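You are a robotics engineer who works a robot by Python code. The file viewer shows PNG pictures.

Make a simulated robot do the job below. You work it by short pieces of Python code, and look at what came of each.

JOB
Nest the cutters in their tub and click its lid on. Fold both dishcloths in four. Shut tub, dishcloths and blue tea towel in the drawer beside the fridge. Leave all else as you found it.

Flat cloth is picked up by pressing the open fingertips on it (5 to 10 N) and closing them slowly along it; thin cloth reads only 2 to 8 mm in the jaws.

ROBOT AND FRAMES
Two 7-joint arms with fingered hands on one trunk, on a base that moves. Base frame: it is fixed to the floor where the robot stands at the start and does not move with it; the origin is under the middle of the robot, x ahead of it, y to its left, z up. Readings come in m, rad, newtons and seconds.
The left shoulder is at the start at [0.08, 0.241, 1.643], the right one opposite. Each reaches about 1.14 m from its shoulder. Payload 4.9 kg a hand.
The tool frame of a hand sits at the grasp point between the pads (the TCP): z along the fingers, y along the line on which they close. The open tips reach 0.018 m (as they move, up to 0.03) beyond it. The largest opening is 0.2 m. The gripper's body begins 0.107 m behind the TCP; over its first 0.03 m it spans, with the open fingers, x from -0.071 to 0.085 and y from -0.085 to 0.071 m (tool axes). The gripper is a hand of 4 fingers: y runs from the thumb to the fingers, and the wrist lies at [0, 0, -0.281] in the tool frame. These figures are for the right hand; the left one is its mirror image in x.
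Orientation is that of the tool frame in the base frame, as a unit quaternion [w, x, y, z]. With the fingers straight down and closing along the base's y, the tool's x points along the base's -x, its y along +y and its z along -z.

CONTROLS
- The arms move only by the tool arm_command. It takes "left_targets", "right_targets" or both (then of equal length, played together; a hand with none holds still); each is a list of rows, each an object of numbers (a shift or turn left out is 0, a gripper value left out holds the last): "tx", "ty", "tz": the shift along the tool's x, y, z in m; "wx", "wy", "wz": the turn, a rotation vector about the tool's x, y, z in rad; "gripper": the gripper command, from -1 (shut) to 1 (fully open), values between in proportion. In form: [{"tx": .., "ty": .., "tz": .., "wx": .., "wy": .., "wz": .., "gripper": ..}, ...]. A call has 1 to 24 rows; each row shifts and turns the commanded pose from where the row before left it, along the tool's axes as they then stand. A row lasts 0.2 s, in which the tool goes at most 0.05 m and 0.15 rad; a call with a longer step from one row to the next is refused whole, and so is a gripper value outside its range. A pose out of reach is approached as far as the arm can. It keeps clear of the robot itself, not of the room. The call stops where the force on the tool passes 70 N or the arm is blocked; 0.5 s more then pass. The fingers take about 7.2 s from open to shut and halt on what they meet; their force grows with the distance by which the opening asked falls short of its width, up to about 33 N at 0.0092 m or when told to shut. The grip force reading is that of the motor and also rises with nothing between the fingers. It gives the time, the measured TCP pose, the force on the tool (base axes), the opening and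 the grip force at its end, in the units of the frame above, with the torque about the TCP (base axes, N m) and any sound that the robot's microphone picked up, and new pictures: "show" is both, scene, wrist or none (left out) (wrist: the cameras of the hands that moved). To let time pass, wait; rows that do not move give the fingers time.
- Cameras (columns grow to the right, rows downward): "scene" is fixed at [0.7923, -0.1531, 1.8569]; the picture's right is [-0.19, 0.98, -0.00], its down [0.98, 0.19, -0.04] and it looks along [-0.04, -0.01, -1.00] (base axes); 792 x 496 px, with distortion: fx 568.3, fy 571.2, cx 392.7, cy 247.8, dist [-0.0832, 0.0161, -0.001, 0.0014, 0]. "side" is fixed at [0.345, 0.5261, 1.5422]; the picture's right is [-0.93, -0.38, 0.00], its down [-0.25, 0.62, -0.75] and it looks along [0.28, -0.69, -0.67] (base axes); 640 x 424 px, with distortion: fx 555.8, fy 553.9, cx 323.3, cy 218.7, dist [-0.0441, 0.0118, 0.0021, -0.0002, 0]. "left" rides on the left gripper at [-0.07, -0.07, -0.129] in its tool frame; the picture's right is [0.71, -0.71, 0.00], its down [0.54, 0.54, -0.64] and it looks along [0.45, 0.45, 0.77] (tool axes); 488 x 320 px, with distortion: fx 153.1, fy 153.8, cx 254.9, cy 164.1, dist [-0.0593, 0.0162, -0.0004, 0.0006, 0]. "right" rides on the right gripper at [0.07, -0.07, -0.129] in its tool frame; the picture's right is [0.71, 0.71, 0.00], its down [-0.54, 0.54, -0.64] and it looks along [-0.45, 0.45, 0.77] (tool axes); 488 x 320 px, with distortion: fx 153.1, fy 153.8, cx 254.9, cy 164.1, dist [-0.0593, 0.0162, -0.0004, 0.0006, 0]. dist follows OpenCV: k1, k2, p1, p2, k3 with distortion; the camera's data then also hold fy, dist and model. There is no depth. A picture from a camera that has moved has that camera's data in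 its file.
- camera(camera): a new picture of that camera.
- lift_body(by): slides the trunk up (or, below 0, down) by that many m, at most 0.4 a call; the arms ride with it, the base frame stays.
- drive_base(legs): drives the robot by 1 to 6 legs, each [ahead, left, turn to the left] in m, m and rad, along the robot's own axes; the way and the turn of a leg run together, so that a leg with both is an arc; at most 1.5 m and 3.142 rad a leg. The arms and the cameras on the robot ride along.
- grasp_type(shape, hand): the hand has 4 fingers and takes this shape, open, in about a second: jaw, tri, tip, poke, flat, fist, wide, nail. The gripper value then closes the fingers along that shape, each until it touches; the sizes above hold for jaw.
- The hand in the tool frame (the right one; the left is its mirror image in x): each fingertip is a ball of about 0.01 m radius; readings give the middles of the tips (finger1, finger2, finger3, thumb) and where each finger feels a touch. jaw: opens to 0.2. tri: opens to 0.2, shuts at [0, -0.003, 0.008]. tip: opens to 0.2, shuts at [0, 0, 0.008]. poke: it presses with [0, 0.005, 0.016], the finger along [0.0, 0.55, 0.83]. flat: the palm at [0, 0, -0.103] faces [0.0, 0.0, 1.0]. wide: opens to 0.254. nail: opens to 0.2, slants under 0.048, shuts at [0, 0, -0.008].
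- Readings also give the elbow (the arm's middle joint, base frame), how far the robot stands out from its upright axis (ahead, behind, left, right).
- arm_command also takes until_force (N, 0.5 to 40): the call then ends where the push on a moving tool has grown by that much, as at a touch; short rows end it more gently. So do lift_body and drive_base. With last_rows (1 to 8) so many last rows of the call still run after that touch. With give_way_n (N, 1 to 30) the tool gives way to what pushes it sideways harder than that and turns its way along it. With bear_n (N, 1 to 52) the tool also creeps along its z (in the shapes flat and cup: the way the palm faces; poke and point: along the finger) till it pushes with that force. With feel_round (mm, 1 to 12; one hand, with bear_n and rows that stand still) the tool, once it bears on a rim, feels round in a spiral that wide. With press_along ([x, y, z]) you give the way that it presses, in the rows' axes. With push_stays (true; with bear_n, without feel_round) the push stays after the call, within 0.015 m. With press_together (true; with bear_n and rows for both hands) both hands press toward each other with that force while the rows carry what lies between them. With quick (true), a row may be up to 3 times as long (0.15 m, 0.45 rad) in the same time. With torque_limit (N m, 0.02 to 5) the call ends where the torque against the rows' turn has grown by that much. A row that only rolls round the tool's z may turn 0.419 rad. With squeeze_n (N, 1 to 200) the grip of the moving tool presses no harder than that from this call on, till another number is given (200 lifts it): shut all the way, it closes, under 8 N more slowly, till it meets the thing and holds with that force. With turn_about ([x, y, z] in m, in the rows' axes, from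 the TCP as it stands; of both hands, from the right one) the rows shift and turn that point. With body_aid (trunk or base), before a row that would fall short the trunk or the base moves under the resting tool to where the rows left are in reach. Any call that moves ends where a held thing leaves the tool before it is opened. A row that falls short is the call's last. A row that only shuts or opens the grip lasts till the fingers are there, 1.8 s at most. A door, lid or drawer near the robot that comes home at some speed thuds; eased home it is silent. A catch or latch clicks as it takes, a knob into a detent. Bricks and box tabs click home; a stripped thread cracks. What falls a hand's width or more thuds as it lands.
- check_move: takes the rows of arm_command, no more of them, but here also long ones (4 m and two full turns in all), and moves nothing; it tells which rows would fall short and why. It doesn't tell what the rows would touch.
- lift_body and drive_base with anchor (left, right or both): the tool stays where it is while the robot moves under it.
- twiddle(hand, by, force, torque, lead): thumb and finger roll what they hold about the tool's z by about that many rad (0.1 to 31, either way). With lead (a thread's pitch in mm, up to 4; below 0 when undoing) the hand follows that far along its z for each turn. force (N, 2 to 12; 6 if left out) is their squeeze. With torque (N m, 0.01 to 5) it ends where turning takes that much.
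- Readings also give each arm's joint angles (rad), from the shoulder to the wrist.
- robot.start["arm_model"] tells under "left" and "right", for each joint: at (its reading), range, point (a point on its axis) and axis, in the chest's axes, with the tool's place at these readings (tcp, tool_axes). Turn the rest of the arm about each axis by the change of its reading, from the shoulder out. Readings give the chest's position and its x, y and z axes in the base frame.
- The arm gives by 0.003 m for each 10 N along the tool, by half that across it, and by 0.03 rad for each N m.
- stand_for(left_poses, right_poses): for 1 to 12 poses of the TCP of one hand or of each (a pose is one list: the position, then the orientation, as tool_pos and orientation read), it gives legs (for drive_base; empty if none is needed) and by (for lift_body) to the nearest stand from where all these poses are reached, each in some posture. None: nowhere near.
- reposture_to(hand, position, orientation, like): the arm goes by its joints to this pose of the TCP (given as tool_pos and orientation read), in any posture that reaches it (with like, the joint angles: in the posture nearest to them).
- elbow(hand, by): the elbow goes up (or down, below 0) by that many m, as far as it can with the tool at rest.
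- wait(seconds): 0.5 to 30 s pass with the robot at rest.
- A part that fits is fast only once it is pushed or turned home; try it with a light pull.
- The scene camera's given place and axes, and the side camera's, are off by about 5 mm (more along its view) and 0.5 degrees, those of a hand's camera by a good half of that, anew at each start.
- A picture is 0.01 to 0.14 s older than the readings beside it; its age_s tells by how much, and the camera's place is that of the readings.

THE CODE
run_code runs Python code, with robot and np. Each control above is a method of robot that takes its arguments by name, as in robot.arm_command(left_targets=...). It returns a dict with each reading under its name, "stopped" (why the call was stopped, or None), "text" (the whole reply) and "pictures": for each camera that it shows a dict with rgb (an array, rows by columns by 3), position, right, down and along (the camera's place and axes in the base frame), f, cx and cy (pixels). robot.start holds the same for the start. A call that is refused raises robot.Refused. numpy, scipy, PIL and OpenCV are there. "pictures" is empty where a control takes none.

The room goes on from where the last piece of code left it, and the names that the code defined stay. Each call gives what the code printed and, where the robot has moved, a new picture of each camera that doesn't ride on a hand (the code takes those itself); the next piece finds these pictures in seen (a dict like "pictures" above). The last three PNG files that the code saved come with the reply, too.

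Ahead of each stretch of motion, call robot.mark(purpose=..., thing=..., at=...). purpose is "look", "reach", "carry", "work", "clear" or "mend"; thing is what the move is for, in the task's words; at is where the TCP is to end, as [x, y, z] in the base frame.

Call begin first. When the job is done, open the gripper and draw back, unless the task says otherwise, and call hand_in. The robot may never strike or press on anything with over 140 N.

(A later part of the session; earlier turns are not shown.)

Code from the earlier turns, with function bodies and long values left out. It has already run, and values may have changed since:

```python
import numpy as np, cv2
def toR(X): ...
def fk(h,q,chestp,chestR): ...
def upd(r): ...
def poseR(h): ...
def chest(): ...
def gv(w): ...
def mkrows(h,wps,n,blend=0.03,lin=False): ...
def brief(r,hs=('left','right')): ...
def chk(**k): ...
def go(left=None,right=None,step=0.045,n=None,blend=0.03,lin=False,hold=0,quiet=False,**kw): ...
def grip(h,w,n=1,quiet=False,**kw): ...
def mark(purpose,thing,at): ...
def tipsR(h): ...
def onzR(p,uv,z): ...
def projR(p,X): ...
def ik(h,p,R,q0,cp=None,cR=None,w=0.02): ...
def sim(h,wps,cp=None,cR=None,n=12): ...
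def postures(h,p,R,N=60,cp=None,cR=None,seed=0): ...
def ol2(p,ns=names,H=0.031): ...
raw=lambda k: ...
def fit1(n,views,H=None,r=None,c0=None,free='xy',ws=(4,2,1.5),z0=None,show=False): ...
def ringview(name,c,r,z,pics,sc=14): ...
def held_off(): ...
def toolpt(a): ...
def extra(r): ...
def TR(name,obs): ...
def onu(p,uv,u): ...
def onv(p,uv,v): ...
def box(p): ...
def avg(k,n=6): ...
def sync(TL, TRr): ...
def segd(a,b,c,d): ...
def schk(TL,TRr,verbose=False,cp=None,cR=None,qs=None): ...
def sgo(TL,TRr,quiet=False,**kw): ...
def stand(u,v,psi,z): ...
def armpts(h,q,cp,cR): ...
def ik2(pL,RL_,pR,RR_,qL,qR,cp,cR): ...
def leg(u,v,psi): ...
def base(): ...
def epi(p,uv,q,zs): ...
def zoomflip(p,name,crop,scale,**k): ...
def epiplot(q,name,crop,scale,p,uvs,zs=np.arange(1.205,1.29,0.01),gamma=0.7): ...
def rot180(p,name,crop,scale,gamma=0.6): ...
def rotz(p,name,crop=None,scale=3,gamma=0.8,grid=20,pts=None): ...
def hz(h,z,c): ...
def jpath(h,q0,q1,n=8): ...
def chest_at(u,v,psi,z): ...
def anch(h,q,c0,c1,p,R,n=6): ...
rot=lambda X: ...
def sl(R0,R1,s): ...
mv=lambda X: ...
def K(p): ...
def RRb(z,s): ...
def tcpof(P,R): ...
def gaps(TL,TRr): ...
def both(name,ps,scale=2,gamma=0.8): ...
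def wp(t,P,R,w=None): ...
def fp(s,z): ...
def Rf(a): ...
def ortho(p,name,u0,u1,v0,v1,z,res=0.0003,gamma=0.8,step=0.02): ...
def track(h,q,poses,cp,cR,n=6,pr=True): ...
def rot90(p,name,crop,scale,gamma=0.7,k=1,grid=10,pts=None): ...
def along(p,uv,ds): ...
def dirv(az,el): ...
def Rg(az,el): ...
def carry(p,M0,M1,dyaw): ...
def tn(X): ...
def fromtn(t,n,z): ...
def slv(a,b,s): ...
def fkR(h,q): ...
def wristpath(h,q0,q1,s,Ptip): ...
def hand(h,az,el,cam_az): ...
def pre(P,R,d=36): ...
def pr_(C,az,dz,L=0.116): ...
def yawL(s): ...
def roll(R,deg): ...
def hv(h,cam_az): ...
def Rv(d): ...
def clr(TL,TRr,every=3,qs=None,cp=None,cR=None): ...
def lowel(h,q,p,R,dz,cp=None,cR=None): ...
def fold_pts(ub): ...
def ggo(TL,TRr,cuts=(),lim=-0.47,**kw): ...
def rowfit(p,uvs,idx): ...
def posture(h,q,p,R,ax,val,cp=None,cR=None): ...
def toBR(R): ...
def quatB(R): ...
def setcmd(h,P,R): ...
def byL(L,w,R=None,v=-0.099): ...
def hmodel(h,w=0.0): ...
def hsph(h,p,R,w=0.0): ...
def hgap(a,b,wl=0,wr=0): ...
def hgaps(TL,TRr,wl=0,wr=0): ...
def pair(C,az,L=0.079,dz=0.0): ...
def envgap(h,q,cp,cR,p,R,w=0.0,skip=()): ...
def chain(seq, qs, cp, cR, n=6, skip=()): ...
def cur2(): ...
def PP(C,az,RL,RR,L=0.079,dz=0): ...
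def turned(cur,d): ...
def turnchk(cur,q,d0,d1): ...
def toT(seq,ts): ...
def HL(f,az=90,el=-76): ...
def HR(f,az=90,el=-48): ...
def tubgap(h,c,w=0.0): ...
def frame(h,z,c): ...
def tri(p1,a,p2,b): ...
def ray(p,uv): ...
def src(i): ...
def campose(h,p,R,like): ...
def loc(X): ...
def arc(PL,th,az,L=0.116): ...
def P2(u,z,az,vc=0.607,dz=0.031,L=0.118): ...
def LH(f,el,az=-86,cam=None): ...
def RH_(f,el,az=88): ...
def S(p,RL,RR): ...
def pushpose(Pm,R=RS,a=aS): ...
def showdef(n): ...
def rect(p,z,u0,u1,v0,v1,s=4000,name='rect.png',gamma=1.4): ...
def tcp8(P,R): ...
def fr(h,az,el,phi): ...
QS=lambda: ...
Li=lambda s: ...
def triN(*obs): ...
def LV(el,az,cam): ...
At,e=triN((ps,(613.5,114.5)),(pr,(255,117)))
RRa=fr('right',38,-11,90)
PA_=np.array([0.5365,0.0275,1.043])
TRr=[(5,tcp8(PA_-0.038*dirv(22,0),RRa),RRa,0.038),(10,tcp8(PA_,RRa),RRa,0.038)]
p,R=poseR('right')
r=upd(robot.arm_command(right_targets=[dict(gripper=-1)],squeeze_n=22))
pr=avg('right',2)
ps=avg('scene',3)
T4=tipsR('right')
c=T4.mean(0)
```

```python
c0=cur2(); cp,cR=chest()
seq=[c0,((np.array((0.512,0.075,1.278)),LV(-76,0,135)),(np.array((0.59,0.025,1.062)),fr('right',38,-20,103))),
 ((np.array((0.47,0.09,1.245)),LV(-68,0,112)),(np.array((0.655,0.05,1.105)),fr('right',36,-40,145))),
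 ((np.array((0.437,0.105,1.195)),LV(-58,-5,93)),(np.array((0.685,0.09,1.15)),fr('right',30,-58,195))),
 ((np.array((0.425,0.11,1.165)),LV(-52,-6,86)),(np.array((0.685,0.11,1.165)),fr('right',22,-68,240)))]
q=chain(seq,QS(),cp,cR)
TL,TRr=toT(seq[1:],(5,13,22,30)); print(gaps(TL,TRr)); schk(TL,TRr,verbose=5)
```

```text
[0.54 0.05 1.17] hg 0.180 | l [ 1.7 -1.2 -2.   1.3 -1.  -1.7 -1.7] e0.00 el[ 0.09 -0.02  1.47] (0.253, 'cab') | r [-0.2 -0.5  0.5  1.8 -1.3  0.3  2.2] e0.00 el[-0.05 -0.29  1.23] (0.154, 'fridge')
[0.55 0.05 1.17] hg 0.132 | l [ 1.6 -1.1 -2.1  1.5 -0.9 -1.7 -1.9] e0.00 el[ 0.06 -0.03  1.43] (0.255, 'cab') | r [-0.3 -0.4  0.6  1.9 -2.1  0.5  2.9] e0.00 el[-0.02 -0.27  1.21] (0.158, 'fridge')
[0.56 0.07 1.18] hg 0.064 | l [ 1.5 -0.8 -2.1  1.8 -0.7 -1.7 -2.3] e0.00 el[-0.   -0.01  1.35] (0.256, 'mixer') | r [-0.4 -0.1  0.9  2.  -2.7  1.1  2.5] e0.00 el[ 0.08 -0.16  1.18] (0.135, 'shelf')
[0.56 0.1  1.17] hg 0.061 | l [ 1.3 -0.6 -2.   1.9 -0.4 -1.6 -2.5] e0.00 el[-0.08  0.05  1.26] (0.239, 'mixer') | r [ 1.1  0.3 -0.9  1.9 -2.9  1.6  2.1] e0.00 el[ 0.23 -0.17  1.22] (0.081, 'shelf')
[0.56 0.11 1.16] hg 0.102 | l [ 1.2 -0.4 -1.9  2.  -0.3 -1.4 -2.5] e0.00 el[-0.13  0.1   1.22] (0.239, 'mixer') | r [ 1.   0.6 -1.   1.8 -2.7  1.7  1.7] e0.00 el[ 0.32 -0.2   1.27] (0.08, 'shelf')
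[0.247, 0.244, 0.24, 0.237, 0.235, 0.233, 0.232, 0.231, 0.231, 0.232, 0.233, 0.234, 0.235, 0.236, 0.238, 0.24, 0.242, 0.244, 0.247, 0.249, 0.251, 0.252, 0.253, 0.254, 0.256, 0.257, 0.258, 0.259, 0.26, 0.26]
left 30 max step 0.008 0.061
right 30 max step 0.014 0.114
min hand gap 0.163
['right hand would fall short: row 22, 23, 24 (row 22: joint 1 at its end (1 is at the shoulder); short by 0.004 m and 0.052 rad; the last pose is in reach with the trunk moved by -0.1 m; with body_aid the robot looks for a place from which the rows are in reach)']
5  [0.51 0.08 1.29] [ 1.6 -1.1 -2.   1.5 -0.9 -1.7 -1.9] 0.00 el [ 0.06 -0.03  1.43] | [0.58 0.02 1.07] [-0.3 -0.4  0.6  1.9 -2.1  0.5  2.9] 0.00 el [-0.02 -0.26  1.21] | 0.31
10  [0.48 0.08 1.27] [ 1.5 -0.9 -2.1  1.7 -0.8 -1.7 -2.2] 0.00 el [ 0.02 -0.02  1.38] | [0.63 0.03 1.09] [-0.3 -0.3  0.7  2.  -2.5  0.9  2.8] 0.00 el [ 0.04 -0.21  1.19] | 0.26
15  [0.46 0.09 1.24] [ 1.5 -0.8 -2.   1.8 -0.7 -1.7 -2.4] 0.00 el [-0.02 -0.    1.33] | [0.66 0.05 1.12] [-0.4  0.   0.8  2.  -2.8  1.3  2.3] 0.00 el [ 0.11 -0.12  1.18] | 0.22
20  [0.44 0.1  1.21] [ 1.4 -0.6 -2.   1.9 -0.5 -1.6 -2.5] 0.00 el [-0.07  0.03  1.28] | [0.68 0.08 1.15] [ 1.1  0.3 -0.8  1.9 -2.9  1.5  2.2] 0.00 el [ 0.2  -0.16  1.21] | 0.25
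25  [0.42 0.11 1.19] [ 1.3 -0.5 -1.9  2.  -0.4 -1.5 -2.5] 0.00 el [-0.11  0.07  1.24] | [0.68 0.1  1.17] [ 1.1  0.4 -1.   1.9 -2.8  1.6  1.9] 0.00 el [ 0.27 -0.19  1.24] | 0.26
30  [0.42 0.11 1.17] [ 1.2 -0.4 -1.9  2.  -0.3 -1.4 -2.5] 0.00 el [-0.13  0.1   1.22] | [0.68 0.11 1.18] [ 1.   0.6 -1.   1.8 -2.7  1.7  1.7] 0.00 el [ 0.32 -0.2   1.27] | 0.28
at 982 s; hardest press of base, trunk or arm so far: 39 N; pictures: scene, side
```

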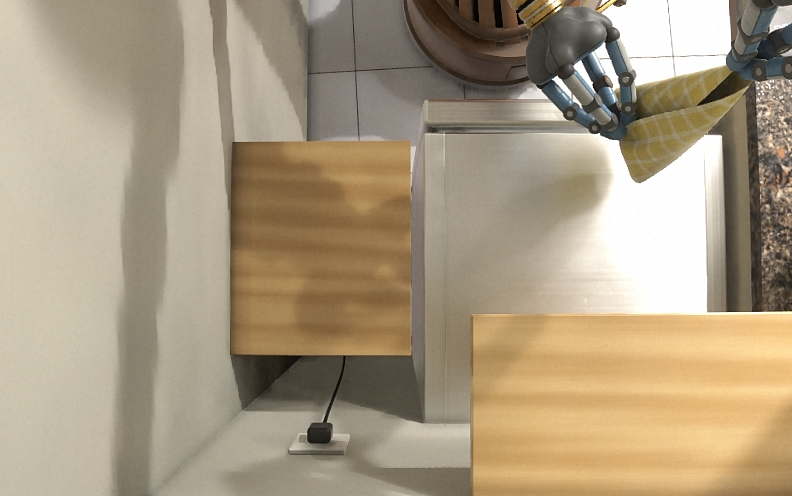

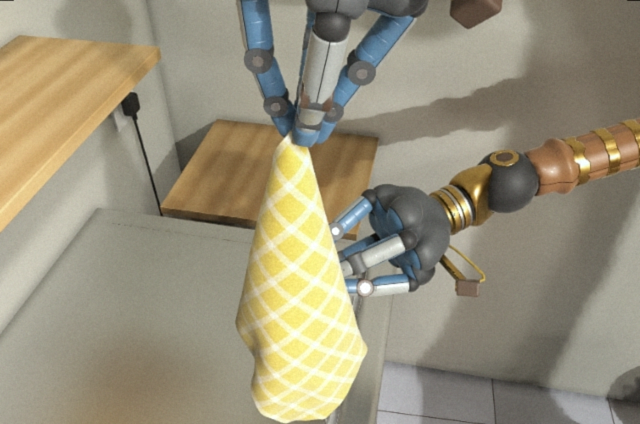

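```python
def mk(a1,e1,a2,e2,a3,e3,a4):
    return [c0,((np.array((0.515,0.075,1.28)),LV(-77,0,137)),(np.array((0.575,0.015,1.058)),fr('right',a1,e1,100))),
 ((np.array((0.475,0.09,1.245)),LV(-68,0,112)),(np.array((0.655,0.02,1.10)),fr('right',a2,e2,145))),
 ((np.array((0.437,0.105,1.195)),LV(-58,-5,93)),(np.array((0.685,0.08,1.15)),fr('right',a3,e3,200))),
 ((np.array((0.425,0.11,1.165)),LV(-52,-6,86)),(np.array((0.685,0.11,1.165)),fr('right',a4,-66,265-a4)))]
def simR(TRr):
    o=sync(None,TRr); q=QS()['right']; out=[]; em=0
    for P,R in o['right'][1]:
        q,e,el=ik('right',P,R,q,None,None); em=max(em,e); out.append((q.copy(),el))
    return out,em
for par in [(22,-19,8,-36,8,-54,12),(16,-18,2,-34,5,-54,12),(12,-16,0,-36,5,-54,12),(18,-14,5,-34,8,-54,15)]:
    seq=mk(*par); TL,TRr=toT(seq[1:],(6,14,23,32)); out,em=simR(TRr)
    print(par,'err %.2f'%em,'maxdq %.2f'%max(np.abs(b[0]-a[0]).max() for a,b in zip(out,out[1:])),'hg',min(hgaps(TL,TRr)))
    for i in (2,5,8,13,22,31): print('  ',i,out[i][0].round(1),out[i][1].round(2))
```

```text
(22, -19, 8, -36, 8, -54, 12) err 0.24 maxdq 0.28 hg -0.013
   2 [-0.6 -0.7  0.6  1.9 -1.2 -0.1  2.3] [ 0.01 -0.37  1.26]
   5 [-0.9 -0.7  0.6  2.  -0.9 -0.5  2. ] [ 0.07 -0.4   1.27]
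   8 [-1.1 -0.7  0.7  2.  -0.6 -0.8  1.7] [ 0.13 -0.4   1.28]
   13 [-1.5 -0.9  1.   2.  -0.2 -1.2  1.2] [ 0.27 -0.39  1.33]
   22 [-1.9 -1.2  1.3  2.   0.5 -1.3  0.2] [ 0.41 -0.34  1.44]
   31 [-1.9 -0.9  1.6  1.9  0.6 -1.5 -1.1] [ 0.37 -0.31  1.36]
(16, -18, 2, -34, 5, -54, 12) err 0.24 maxdq 0.30 hg -0.037
   2 [-0.6 -0.6  0.5  1.9 -1.1 -0.2  2.2] [-0.01 -0.35  1.25]
   5 [-0.7 -0.6  0.5  2.  -0.9 -0.6  1.9] [ 0.03 -0.35  1.25]
   8 [-0.9 -0.6  0.7  2.  -0.7 -0.8  1.6] [ 0.07 -0.34  1.24]
   13 [-1.3 -0.6  1.1  2.  -0.3 -1.2  0.9] [ 0.17 -0.32  1.24]
   22 [-1.8 -1.   1.4  2.   0.4 -1.4  0.1] [ 0.38 -0.33  1.38]
   31 [-1.9 -0.9  1.6  1.9  0.6 -1.5 -1.1] [ 0.37 -0.31  1.36]
(12, -16, 0, -36, 5, -54, 12) err 0.00 maxdq 0.32 hg -0.044
   2 [-0.5 -0.6  0.5  1.9 -1.2 -0.2  2.2] [-0.02 -0.33  1.24]
   5 [-0.5 -0.5  0.4  1.9 -1.  -0.5  1.9] [-0.   -0.31  1.23]
   8 [-0.7 -0.5  0.6  2.  -0.8 -0.8  1.5] [ 0.04 -0.3   1.22]
   13 [-1.  -0.3  1.   2.  -0.4 -1.1  0.6] [ 0.1  -0.24  1.2 ]
   22 [-0.7  0.3  1.1  2.  -0.3 -1.5 -1.1] [0.14 0.02 1.21]
   31 [-0.4  0.4  0.8  1.9 -0.3 -1.7 -2.2] [0.2  0.05 1.24]
(18, -14, 5, -34, 8, -54, 15) err 0.21 maxdq 0.30 hg -0.025
   2 [-0.4 -0.6  0.5  1.9 -1.3 -0.   2.3] [-0.03 -0.32  1.24]
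   5 [-0.5 -0.6  0.5  1.9 -1.1 -0.4  2. ] [-0.   -0.33  1.24]
   8 [-0.8 -0.6  0.6  2.  -0.8 -0.7  1.6] [ 0.05 -0.34  1.23]
   13 [-1.2 -0.6  1.   2.  -0.3 -1.1  0.8] [ 0.16 -0.33  1.24]
   22 [-1.8 -1.   1.4  2.   0.4 -1.4  0.1] [ 0.38 -0.33  1.38]
   31 [-1.9 -0.9  1.6  1.9  0.6 -1.5 -1.1] [ 0.38 -0.31  1.37]
at 982 s; hardest press of base, trunk or arm so far: 39 N; pictures: none, as the robot has not moved
```

```python
def sim2(TL,TRr,qs=None,cp_=None):
    o=sync(TL,TRr); q=dict(qs or QS()); c=(cp_ if cp_ is not None else chest()[0],chest()[1]); out=[]; em=0; dq=0; fd=9
    for i in range(len(o['right'][1])):
        J={}
        for h in o:
            qn,e,el=ik(h,*o[h][1][i],q[h],*c); em=max(em,e); dq=max(dq,np.abs(qn-q[h]).max()); q[h]=qn; J[h]=toR(fk(h,qn,*c)[2])
        d=min(segd(J['left'][3],J['left'][5],J['right'][3],J['right'][5]),segd(J['left'][5],o['left'][1][i][0],J['right'][3],J['right'][5]),segd(J['left'][3],J['left'][5],J['right'][1],J['right'][3]))
        fd=min(fd,d); out.append((dict(q),J['left'][3],J['right'][3],d))
    return out,em,dq,fd
def mk(a1,a2,a3,a4,v2):
    return [c0,((np.array((0.52,0.09,1.278)),LV(-75,-10,137)),(np.array((0.575,0.008,1.058)),fr('right',a1,-17,100))),
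 ((np.array((0.485,0.135,1.235)),LV(-66,-20,112)),(np.array((0.635,v2,1.11)),fr('right',a2,-38,140))),
 ((np.array((0.445,0.16,1.19)),LV(-57,-25,90)),(np.array((0.675,0.06,1.155)),fr('right',a3,-56,185))),
 ((np.array((0.425,0.17,1.165)),LV(-52,-25,78)),(np.array((0.685,0.17,1.165)),fr('right',a4,-64,262-a4)))]
for par in [(14,4,15,35,-0.01),(12,0,12,35,-0.01),(12,0,20,40,-0.01),(16,10,22,40,0.0),(10,-4,8,30,-0.02)]:
    seq=mk(*par); TL,TRr=toT(seq[1:],(6,14,23,32)); out,em,dq,fd=sim2(TL,TRr)
    print(par,'err %.2f dq %.2f fd %.2f'%(em,dq,fd),'hg',min(hgaps(TL,TRr)),'gap',max(gaps(TL,TRr)))
    for i in (13,22,31): print('  ',i,out[i][0]['right'].round(1),out[i][2].round(2),'|',out[i][0]['left'].round(1),out[i][1].round(2),'%.2f'%out[i][3])
```

```text
(14, 4, 15, 35, -0.01) err 0.35 dq 0.32 fd 0.17 hg 0.059 gap 0.26
   13 [-1.2 -0.6  1.   2.1 -0.2 -1.2  0.9] [ 0.16 -0.36  1.26] | [ 1.6 -0.9 -2.   1.8 -0.5 -1.7 -2.4] [0.02 0.01 1.35] 0.18
   22 [-1.7 -1.1  1.3  2.   0.5 -1.3  0.2] [ 0.37 -0.37  1.41] | [ 1.5 -0.6 -1.9  1.9 -0.2 -1.7 -2.8] [-0.04  0.06  1.27] 0.24
   31 [-1.9 -0.9  1.6  1.9  0.7 -1.3 -1. ] [ 0.37 -0.31  1.36] | [ 1.4 -0.4 -1.8  2.  -0.  -1.6 -2.9] [-0.09  0.1   1.23] 0.29
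(12, 0, 12, 35, -0.01) err 0.35 dq 0.28 fd 0.16 hg 0.044 gap 0.26
   13 [-1.1 -0.5  1.   2.1 -0.3 -1.2  0.8] [ 0.12 -0.3   1.22] | [ 1.6 -0.9 -2.   1.8 -0.5 -1.7 -2.4] [0.02 0.01 1.35] 0.16
   22 [-1.7 -0.8  1.5  2.   0.4 -1.5  0. ] [ 0.32 -0.33  1.32] | [ 1.5 -0.6 -1.9  1.9 -0.2 -1.7 -2.8] [-0.04  0.06  1.27] 0.23
   31 [-1.9 -0.9  1.6  1.9  0.7 -1.3 -1. ] [ 0.37 -0.31  1.36] | [ 1.4 -0.4 -1.8  2.  -0.  -1.6 -2.9] [-0.09  0.1   1.23] 0.29
(12, 0, 20, 40, -0.01) err 0.32 dq 0.27 fd 0.16 hg 0.044 gap 0.26
   13 [-1.1 -0.5  1.   2.1 -0.3 -1.2  0.8] [ 0.12 -0.3   1.22] | [ 1.6 -0.9 -2.   1.8 -0.5 -1.7 -2.4] [0.02 0.01 1.35] 0.16
   22 [-1.7 -0.9  1.4  2.   0.5 -1.3 -0.1] [ 0.32 -0.36  1.35] | [ 1.5 -0.6 -1.9  1.9 -0.2 -1.7 -2.8] [-0.04  0.06  1.27] 0.25
   31 [-1.9 -0.9  1.6  1.9  0.7 -1.3 -1. ] [ 0.37 -0.31  1.36] | [ 1.4 -0.4 -1.8  2.  -0.  -1.6 -2.9] [-0.09  0.1   1.23] 0.30
(16, 10, 22, 40, 0.0) err 0.32 dq 0.33 fd 0.17 hg 0.071 gap 0.26
   13 [-1.3 -0.8  1.   2.1 -0.1 -1.1  1. ] [ 0.21 -0.4   1.31] | [ 1.6 -0.9 -2.   1.8 -0.5 -1.7 -2.4] [0.02 0.01 1.35] 0.19
   22 [-1.7 -1.2  1.3  2.   0.6 -1.2  0.2] [ 0.38 -0.39  1.44] | [ 1.5 -0.6 -1.9  1.9 -0.2 -1.7 -2.8] [-0.04  0.06  1.27] 0.26
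   31 [-1.9 -0.9  1.6  1.9  0.7 -1.3 -1. ] [ 0.37 -0.31  1.36] | [ 1.4 -0.4 -1.8  2.  -0.  -1.6 -2.9] [-0.09  0.1   1.23] 0.30
(10, -4, 8, 30, -0.02) err 0.39 dq 0.23 fd 0.16 hg 0.038 gap 0.26
   13 [-0.9 -0.4  0.9  2.1 -0.3 -1.2  0.7] [ 0.09 -0.26  1.2 ] | [ 1.6 -0.9 -2.   1.8 -0.5 -1.7 -2.4] [0.02 0.01 1.35] 0.16
   22 [-1.8 -0.6  1.7  2.   0.2 -1.6 -0.2] [ 0.27 -0.26  1.25] | [ 1.5 -0.6 -1.9  1.9 -0.2 -1.7 -2.8] [-0.04  0.06  1.27] 0.22
   31 [-1.9 -0.9  1.6  1.9  0.6 -1.3 -1. ] [ 0.37 -0.31  1.35] | [ 1.4 -0.4 -1.8  2.  -0.  -1.6 -2.9] [-0.09  0.1   1.23] 0.28
at 982 s; hardest press of base, trunk or arm so far: 39 N; pictures: none, as the robot has not moved
```

```python
def mk(a1,a2,a3,a4,v0):
    return [c0,((np.array((0.52,0.085,1.278)),LV(-75,-10,137)),(np.array((0.575,0.005,1.058)),fr('right',a1,-17,100))),
 ((np.array((0.48,0.10,1.235)),LV(-66,-20,112)),(np.array((0.63,-0.04,1.11)),fr('right',a2,-38,140))),
 ((np.array((0.44,0.085,1.19)),LV(-57,-25,90)),(np.array((0.675,-0.01,1.155)),fr('right',a3,-56,190))),
 ((np.array((0.425,v0,1.165)),LV(-52,-25,78)),(np.array((0.685,v0,1.165)),fr('right',a4,-66,262-a4))),
 ((np.array((0.425,v0-0.19,0.985)),LV(-55,-20,80)),(np.array((0.685,v0-0.19,0.985)),fr('right',a4,-66,262-a4))),
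 ((np.array((0.425,v0-0.03,0.875)),fr('left',-45,-30,120)),(np.array((0.685,v0-0.03,0.875)),fr('right',-15,-62,275)))]
for par in [(14,4,10,18,0.05),(12,0,8,18,0.05),(12,0,8,15,0.03),(10,-4,5,15,0.05)]:
    seq=mk(*par); TL,TRr=toT(seq[1:],(6,14,23,32,44,56)); out,em,dq,fd=sim2(TL,TRr)
    print(par,'err %.2f dq %.2f fd %.2f'%(em,dq,fd),'hg',min(hgaps(TL,TRr)),'gap',max(gaps(TL,TRr)))
    for i in (13,22,31,43,55): print('  ',i,out[i][0]['right'].round(1),out[i][2].round(2),'|',out[i][0]['left'].round(1),out[i][1].round(2),'%.2f'%out[i][3])
    TL,TRr=toT(seq[1:5],(6,14,23,32)); schk(TL,TRr)
```

```text
(14, 4, 10, 18, 0.05) err 0.26 dq 0.47 fd 0.17 hg 0.051 gap 0.26
   13 [-1.2 -0.8  1.   2.1 -0.2 -1.2  1. ] [ 0.17 -0.4   1.29] | [ 1.5 -0.9 -2.   1.8 -0.6 -1.7 -2.4] [ 0.01 -0.    1.35] 0.17
   22 [-1.6 -1.2  1.3  2.1  0.5 -1.3  0.2] [ 0.35 -0.42  1.44] | [ 1.4 -0.6 -1.9  1.9 -0.2 -1.6 -2.7] [-0.07  0.04  1.27] 0.23
   31 [-1.8 -1.2  1.4  1.9  0.8 -1.3 -1. ] [ 0.4  -0.36  1.44] | [ 1.2 -0.5 -1.9  2.  -0.1 -1.5 -2.7] [-0.12  0.07  1.24] 0.28
   43 [-1.5 -1.   1.2  1.7  0.7 -0.9 -1.3] [ 0.28 -0.44  1.39] | [ 1.1 -0.6 -1.9  1.4 -0.4 -1.  -2.4] [-0.13  0.03  1.26] 0.27
   55 [-1.9 -0.5  1.6  1.4  0.1 -1.2 -1.2] [ 0.26 -0.23  1.24] | [ 1.8 -0.1 -2.6  1.2  0.9 -0.6 -3. ] [-0.15  0.24  1.19] 0.27
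left 32 max step 0.009 0.068
right 32 max step 0.013 0.164
min hand gap 0.161
['every row is in reach']
(12, 0, 8, 18, 0.05) err 0.26 dq 0.47 fd 0.15 hg 0.036 gap 0.26
   13 [-1.1 -0.6  1.   2.1 -0.2 -1.2  0.9] [ 0.13 -0.35  1.25] | [ 1.5 -0.9 -2.   1.8 -0.6 -1.7 -2.4] [ 0.01 -0.    1.35] 0.16
   22 [-1.6 -1.   1.3  2.1  0.5 -1.3  0.1] [ 0.33 -0.4   1.39] | [ 1.4 -0.6 -1.9  1.9 -0.2 -1.6 -2.7] [-0.07  0.04  1.27] 0.22
   31 [-1.8 -1.2  1.4  1.9  0.8 -1.3 -1. ] [ 0.4  -0.36  1.44] | [ 1.2 -0.5 -1.9  2.  -0.1 -1.5 -2.7] [-0.12  0.07  1.24] 0.28
   43 [-1.5 -1.   1.2  1.7  0.7 -0.9 -1.3] [ 0.28 -0.44  1.39] | [ 1.1 -0.6 -1.9  1.4 -0.4 -1.  -2.4] [-0.13  0.03  1.26] 0.27
   55 [-1.9 -0.5  1.6  1.4  0.1 -1.2 -1.2] [ 0.26 -0.23  1.24] | [ 1.8 -0.1 -2.6  1.2  0.9 -0.6 -3. ] [-0.15  0.24  1.19] 0.27
left 32 max step 0.009 0.068
right 32 max step 0.013 0.169
min hand gap 0.148
['every row is in reach']
(12, 0, 8, 15, 0.03) err 0.23 dq 0.30 fd 0.15 hg 0.036 gap 0.261
   13 [-1.1 -0.6  1.   2.1 -0.2 -1.2  0.9] [ 0.13 -0.35  1.25] | [ 1.5 -0.9 -2.   1.8 -0.6 -1.7 -2.4] [ 0.01 -0.    1.35] 0.16
   22 [-1.6 -1.   1.3  2.1  0.5 -1.3  0.1] [ 0.33 -0.4   1.39] | [ 1.4 -0.6 -1.9  1.9 -0.2 -1.6 -2.7] [-0.07  0.04  1.27] 0.22
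   31 [-1.8 -1.2  1.4  1.9  0.8 -1.3 -1. ] [ 0.39 -0.37  1.44] | [ 1.2 -0.5 -1.9  1.9 -0.2 -1.5 -2.7] [-0.12  0.07  1.24] 0.28
   43 [-1.4 -1.   1.2  1.7  0.7 -0.9 -1.3] [ 0.28 -0.44  1.39] | [ 1.1 -0.6 -1.9  1.3 -0.5 -0.9 -2.3] [-0.13  0.02  1.27] 0.26
   55 [-1.9 -0.7  1.3  1.4  0.2 -1.1 -1. ] [ 0.31 -0.27  1.29] | [ 1.8 -0.1 -2.6  1.2  0.9 -0.6 -3. ] [-0.14  0.23  1.19] 0.28
left 32 max step 0.009 0.068
right 32 max step 0.013 0.17
min hand gap 0.148
['every row is in reach']
(10, -4, 5, 15, 0.05) err 0.26 dq 0.47 fd 0.14 hg 0.02 gap 0.26
   13 [-0.9 -0.4  0.9  2.1 -0.3 -1.2  0.8] [ 0.1  -0.3   1.22] | [ 1.5 -0.9 -2.   1.8 -0.6 -1.7 -2.4] [ 0.01 -0.    1.35] 0.14
   22 [-1.6 -0.8  1.5  2.1  0.3 -1.5 -0.1] [ 0.28 -0.35  1.31] | [ 1.4 -0.6 -1.9  1.9 -0.2 -1.6 -2.7] [-0.07  0.04  1.27] 0.22
   31 [-1.8 -1.1  1.4  1.9  0.8 -1.4 -0.9] [ 0.4  -0.36  1.44] | [ 1.2 -0.5 -1.9  2.  -0.1 -1.5 -2.7] [-0.12  0.07  1.24] 0.28
   43 [-1.5 -1.   1.2  1.7  0.7 -0.9 -1.3] [ 0.29 -0.44  1.39] | [ 1.1 -0.6 -1.9  1.4 -0.4 -1.  -2.4] [-0.13  0.03  1.26] 0.27
   55 [-1.9 -0.5  1.6  1.4  0.1 -1.2 -1.2] [ 0.26 -0.23  1.24] | [ 1.8 -0.1 -2.6  1.2  0.9 -0.6 -3. ] [-0.15  0.24  1.19] 0.27
left 32 max step 0.009 0.068
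right 32 max step 0.013 0.178
min hand gap 0.134
['every row is in reach']
at 982 s; hardest press of base, trunk or arm so far: 39 N; pictures: scene, side
```

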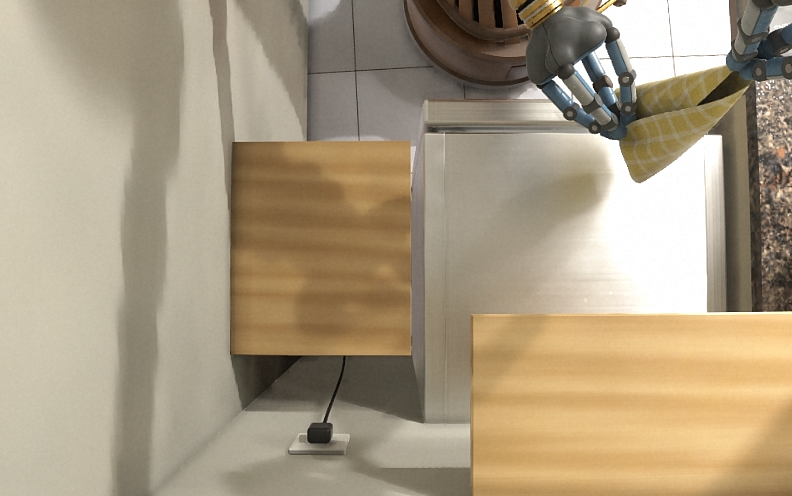

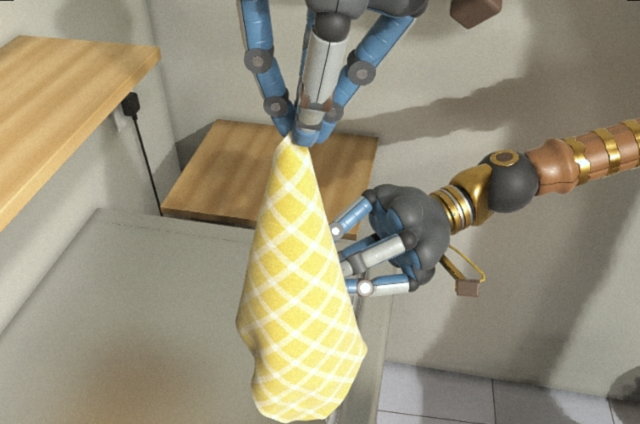

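```python
seq=mk(14,4,10,18,0.05)[:5]
TL,TRr=toT(seq[1:],(6,15,26,38)); o=sync(TL,TRr)
print([round(max(np.linalg.norm([r['wx'],r['wy'],r['wz']]) for r in o[h][0]),3) for h in o])
mark('work','yellow dishcloth',TRr[-1][1])
r=upd(robot.arm_command(**{h+'_targets':v[0][:15] for h,v in o.items()})); brief(r); print(QS())
pr=avg('right',2); ps=avg('scene',2)
c=tipsR('right').mean(0)
rot90(pr,'r.png',(160,40,380,220),4,gamma=1.0,k=2,grid=20,pts=[projR(pr,c)])
rot90(ps,'y1.png',(540,40,792,260),4,gamma=0.8,k=0,grid=20,pts=[projR(ps,c)])
```

```text
[np.float64(0.06), np.float64(0.123)]
t=986.3 stopped: None {}
  left pos [0.4759 0.1016 1.2448] F [ 1.2  0.8 -1.7] w 0.0 gf 22.1 elb [ 0.006 -0.003  1.35 ] {}
  right pos [ 0.621  -0.0406  1.1167] F [-0.9 -0.2 -0.7] w 0.0 gf 22.2 elb [ 0.173 -0.404  1.297] {}
{'left': array([ 1.525, -0.852, -1.976,  1.785, -0.564, -1.71 , -2.398]), 'right': array([-1.204, -0.778,  0.974,  2.159, -0.182, -1.173,  1.052])}
at 989 s; hardest press of base, trunk or arm so far: 39 N; pictures: scene, side, r.png, y1.png
```

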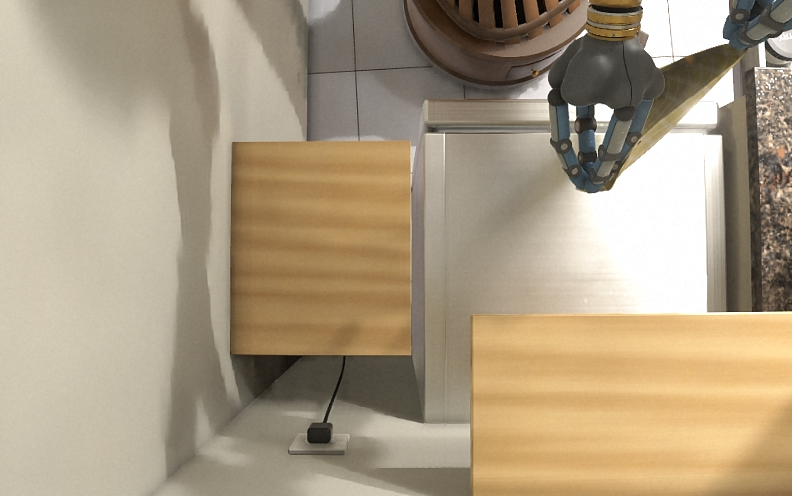

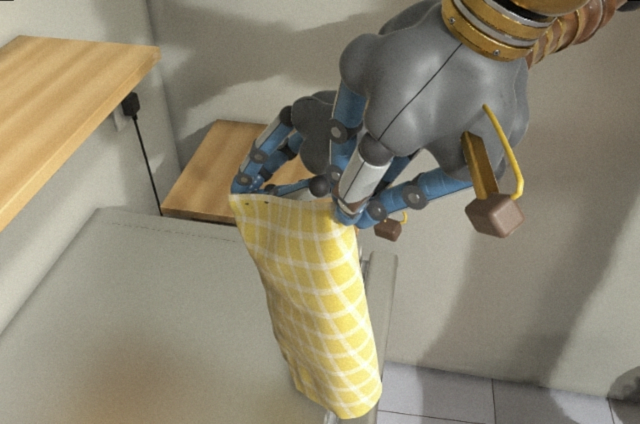

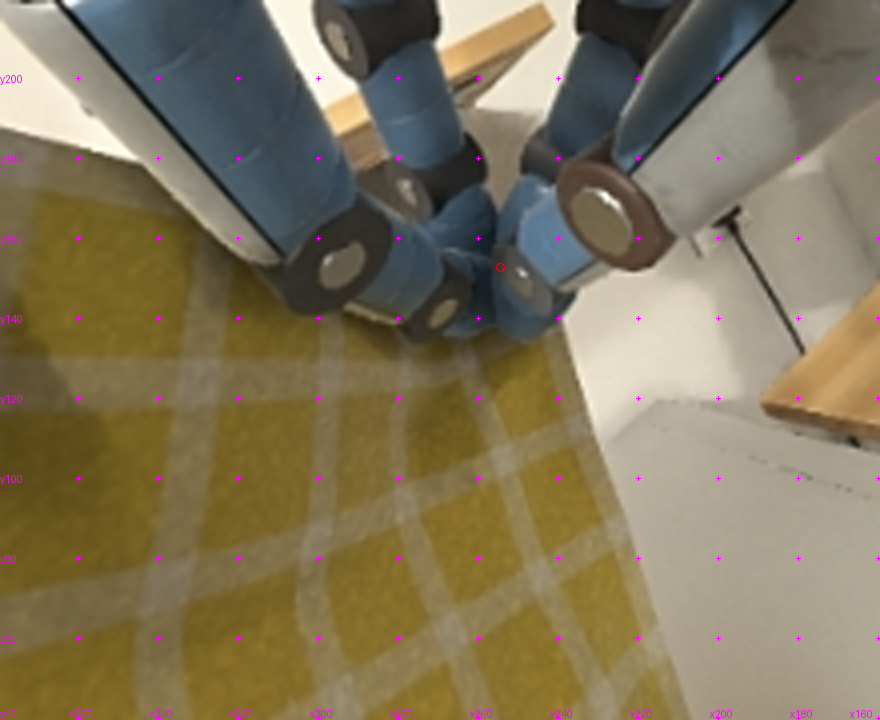

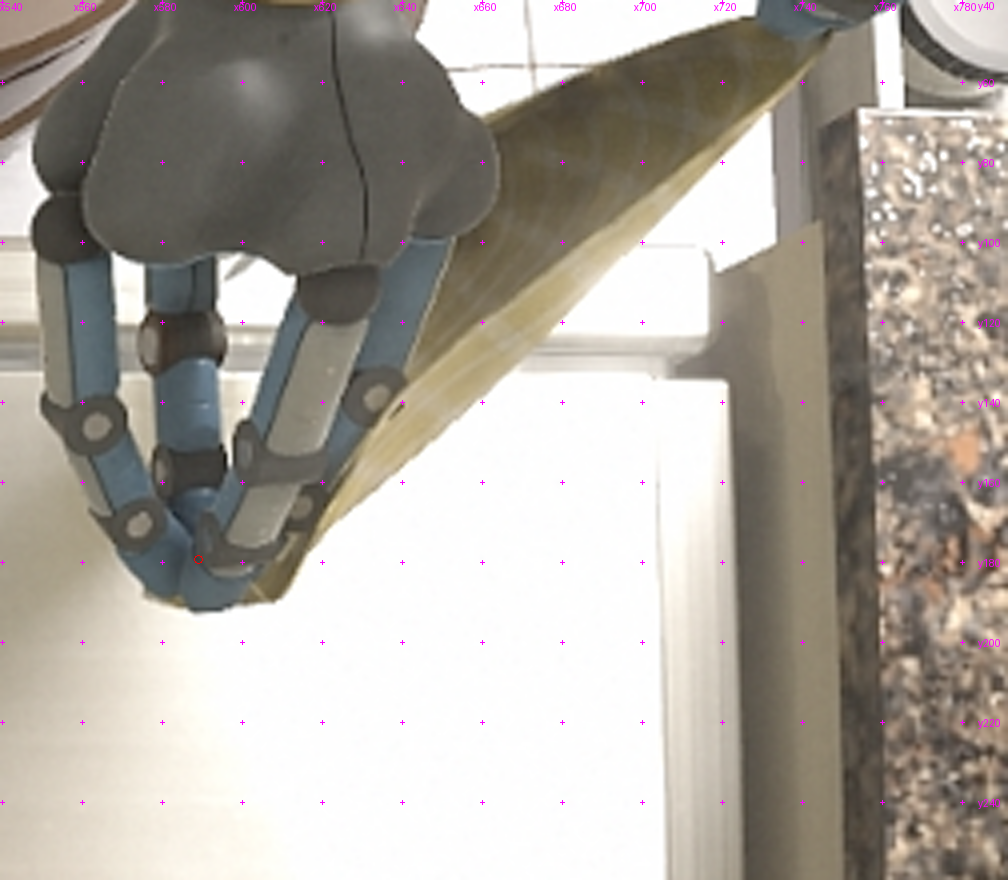

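```python
r=upd(robot.arm_command(**{h+'_targets':v[0][15:] for h,v in o.items()})); brief(r); print(QS())
r=upd(robot.wait(seconds=1.5))
pr=avg('right',2); pl=avg('left',2); ps=avg('scene',2); pd_=avg('side',2)
print(tipsR('left').mean(0),tipsR('right').mean(0))
rot90(pr,'r.png',(0,0,488,260),2,gamma=1.0,k=2,grid=20)
rot90(pl,'l.png',(0,0,488,260),2,gamma=1.0,k=2,grid=20)
rot90(pd_,'d.png',(150,150,500,424),3,gamma=1.3,k=0,grid=20)
```

```text
t=994.2 stopped: None {}
  left pos [0.4195 0.0526 1.1729] F [ 1.1  1.8 -0.8] w 0.0 gf 21.4 elb [-0.123  0.077  1.235] {}
  right pos [0.6812 0.0484 1.1753] F [-0.8 -0.  -1.6] w 0.0 gf 22.0 elb [ 0.357 -0.338  1.365] {}
{'left': array([ 1.206, -0.457, -1.855,  1.97 , -0.126, -1.485, -2.721]), 'right': array([-1.775, -0.932,  1.58 ,  1.941,  0.661, -1.494, -1.117])}
[0.4265 0.0489 1.1633] [0.6847 0.051  1.1646]
at 996 s; hardest press of base, trunk or arm so far: 39 N; pictures: scene, side, r.png, l.png, d.png
```

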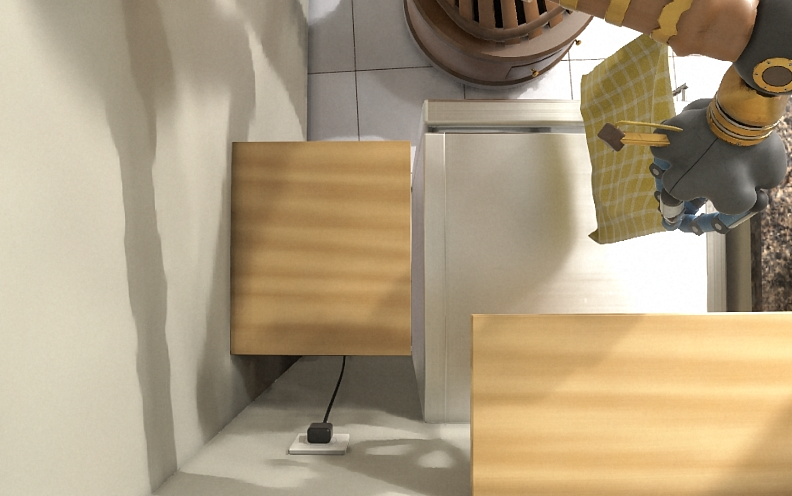

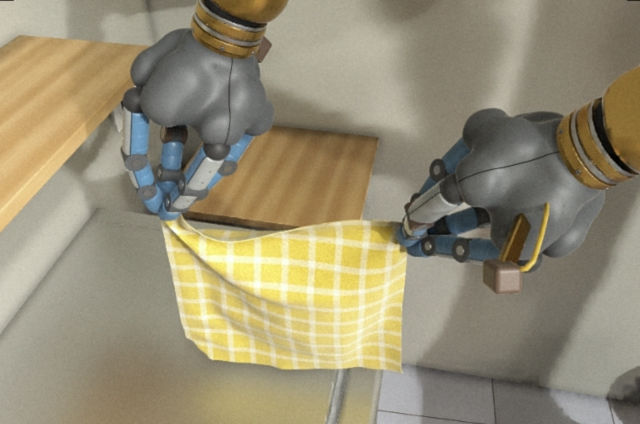

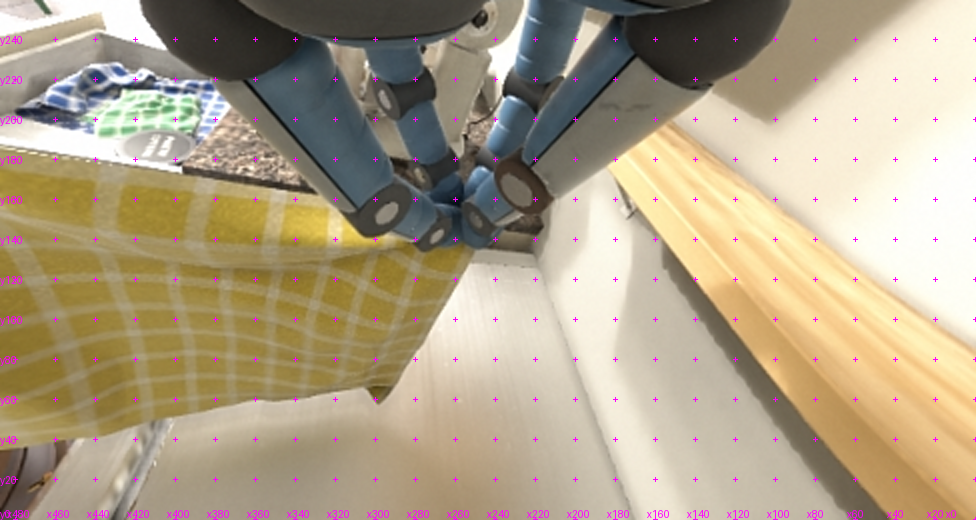

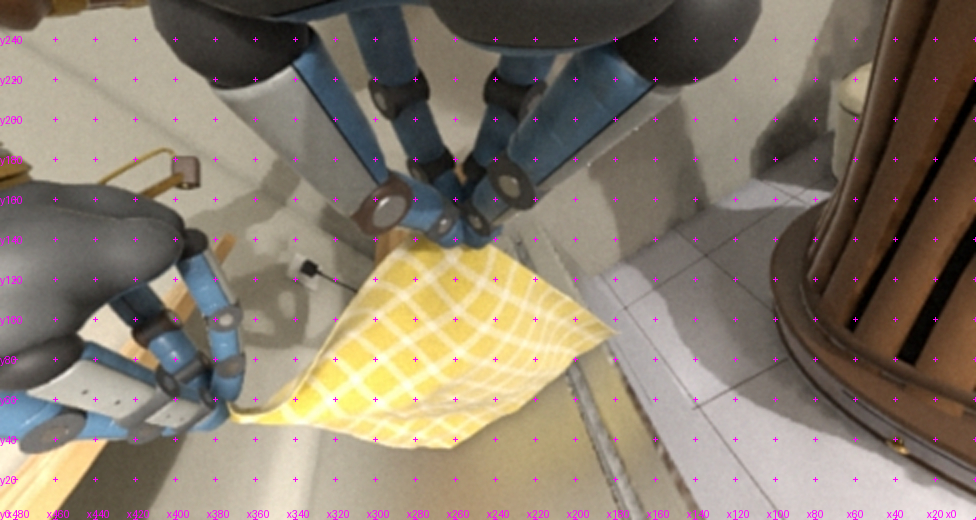

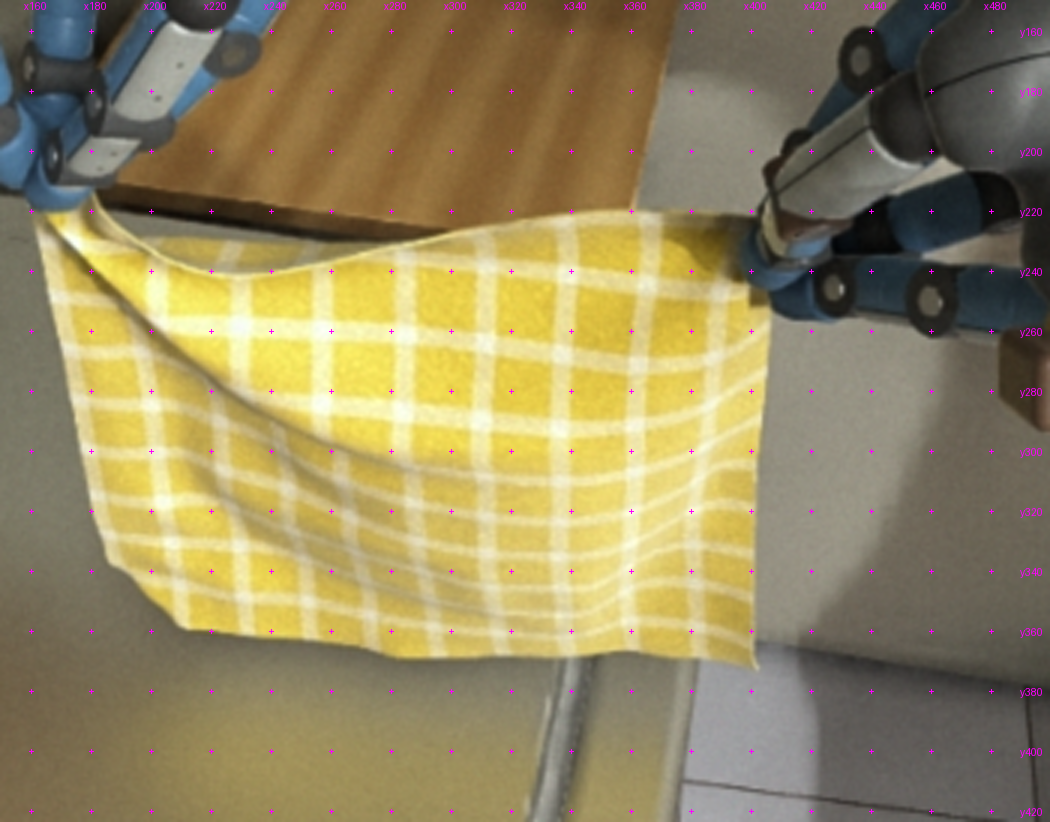

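```python
ps=avg('scene',6); pd_=avg('side',6); pl=avg('left',3); pr=avg('right',3)
print('C',triN((pd_,(402,372)),(ps,(581,77)),(pl,(180,93))))
print('D',triN((ps,(588,235)),(pr,(298.5,57.5))))
print('D2',triN((ps,(600,244)),(pr,(293,66))))
for px in [(450,100.5),(520,100),(570,100)]: print('door front',np.round(onzR(ps,px,0.845),4))
for px in [(450,122),(520,122),(520,127),(520,133)]: print('gap',np.round(onzR(ps,px,0.85),4))
for px in [(396,262),(388,330),(380,400)]: print('side door',np.round(onzR(pd_,px,0.845),4))
# top edge length from the side view, taking it as lying near v=0.05
rot90(ps,'y1.png',(540,30,700,260),4,gamma=1.0,k=0,grid=10)
rot90(pd_,'d.png',(320,230,430,424),5,gamma=1.0,k=0,grid=10)
```

```text
C (array([0.4163, 0.025 , 0.8926]), [0.003, 0.0017, 0.0018])
D (array([0.6912, 0.0308, 0.8913]), [0.0009, 0.0009])
D2 (array([0.7055, 0.0519, 0.8823]), [0.0036, 0.0036])
door front [ 0.4461 -0.1985  0.845 ]
door front [ 0.445  -0.0716  0.845 ]
door front [0.4445 0.0199 0.845 ]
gap [ 0.4867 -0.1994  0.85  ]
gap [ 0.4866 -0.0735  0.85  ]
gap [ 0.4956 -0.0736  0.85  ]
gap [ 0.5065 -0.0738  0.85  ]
side door [ 0.4418 -0.2198  0.845 ]
side door [ 0.4393 -0.0747  0.845 ]
side door [0.4368 0.0449 0.845 ]
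at 996 s; hardest press of base, trunk or arm so far: 39 N; pictures: y1.png, d.png
```

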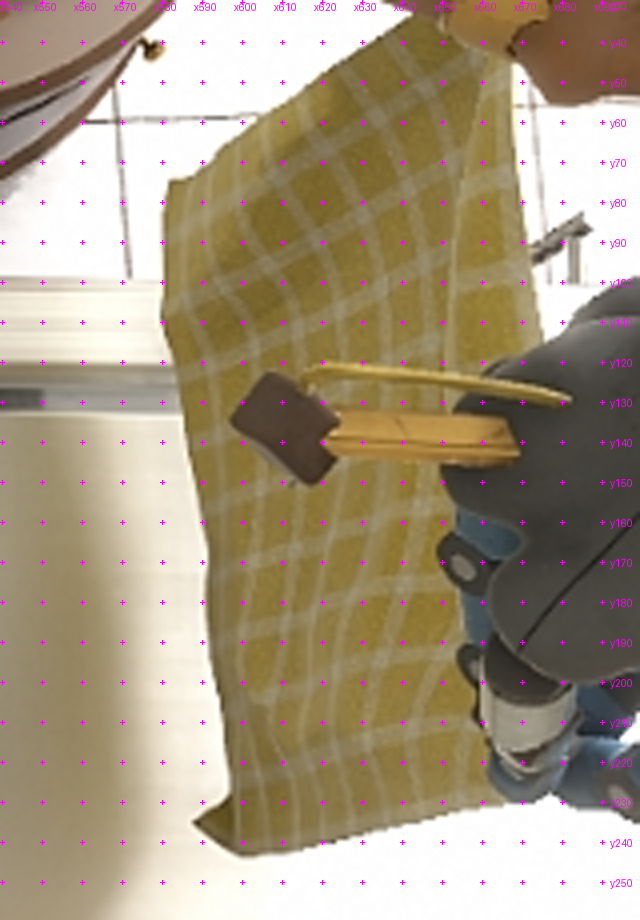

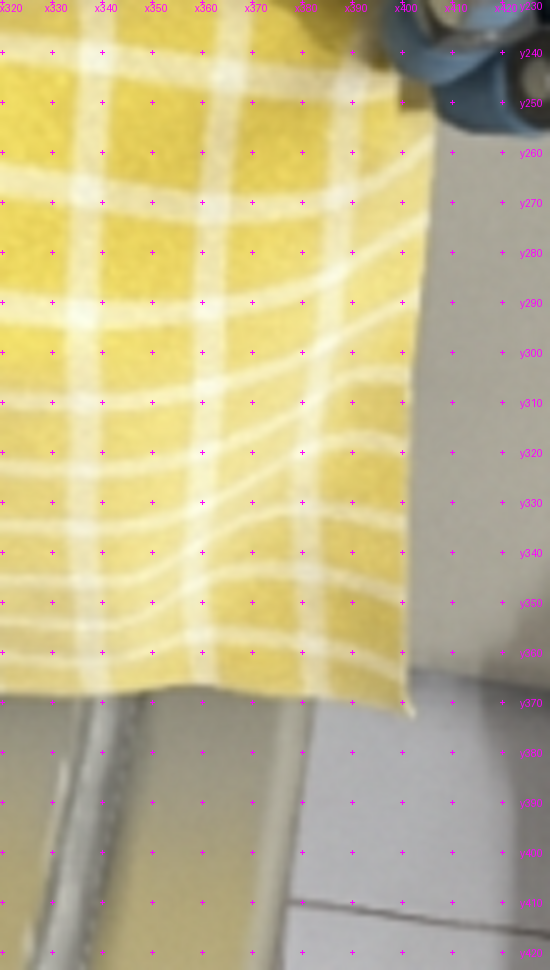

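```python
c0=cur2(); RLh0=c0[0][1]; RRh0=c0[1][1]
uL,uR=0.425,0.698
def HP(v,z,RL,RR,dzr=0.0): return ((np.array((uL,v,z)),RL),(np.array((uR,v,z+dzr)),RR))
RL1=LV(-56,-15,84)
seq=[c0,HP(0.04,1.14,RLh0,RRh0),HP(-0.015,1.09,sl(RLh0,RL1,0.4),RRh0),HP(-0.08,1.035,sl(RLh0,RL1,0.8),RRh0),HP(-0.14,0.992,RL1,RRh0)]
TL,TRr=toT(seq[1:],(5,11,17,24)); out,em,dq,fd=sim2(TL,TRr); print(em,dq,fd,out[-1][1:],gaps(TL,TRr))
schk(TL,TRr)
mark('work','yellow dishcloth',TRr[-1][1])
r=ggo(TL,TRr,cuts=(17,),lim=-0.475)
print(QS())
ps=avg('scene',4); pd_=avg('side',4)
rot90(ps,'y1.png',(430,30,660,270),4,gamma=1.2,k=0,grid=10)
rot90(pd_,'d.png',(150,150,450,400),3,gamma=1.3,k=0,grid=20)
```

```text
1.727286038495284e-05 0.04011604707825667 0.24445740197541066 (array([-0.1305,  0.0141,  1.2694]), array([ 0.2481, -0.4083,  1.3329]), np.float64(0.24445740197541066)) [0.261, 0.264, 0.268, 0.272, 0.273, 0.273, 0.273, 0.273, 0.273, 0.273, 0.273, 0.273, 0.273, 0.273, 0.273, 0.273, 0.273, 0.273, 0.273, 0.273, 0.273, 0.273, 0.273, 0.273]
left 24 max step 0.015 0.014
right 24 max step 0.015 0.0
min hand gap 0.255
['every row is in reach']
t=1002.0 stopped: None {}
  left pos [ 0.4183 -0.1374  1.0001] F [1.2 2.4 1.5] w 0.0 gf 21.9 elb [-0.124  0.053  1.248] {}
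  right pos [ 0.6934 -0.1416  1.0024] F [-2.3 -0.9 -0.7] w 0.0 gf 22.0 elb [ 0.245 -0.409  1.334] {}
{'left': array([ 1.19 , -0.496, -2.101,  1.37 , -0.466, -1.037, -2.154]), 'right': array([-1.393, -0.866,  1.326,  1.684,  0.663, -1.068, -1.475])}
at 1002 s; hardest press of base, trunk or arm so far: 39 N; pictures: scene, side, y1.png, d.png
```

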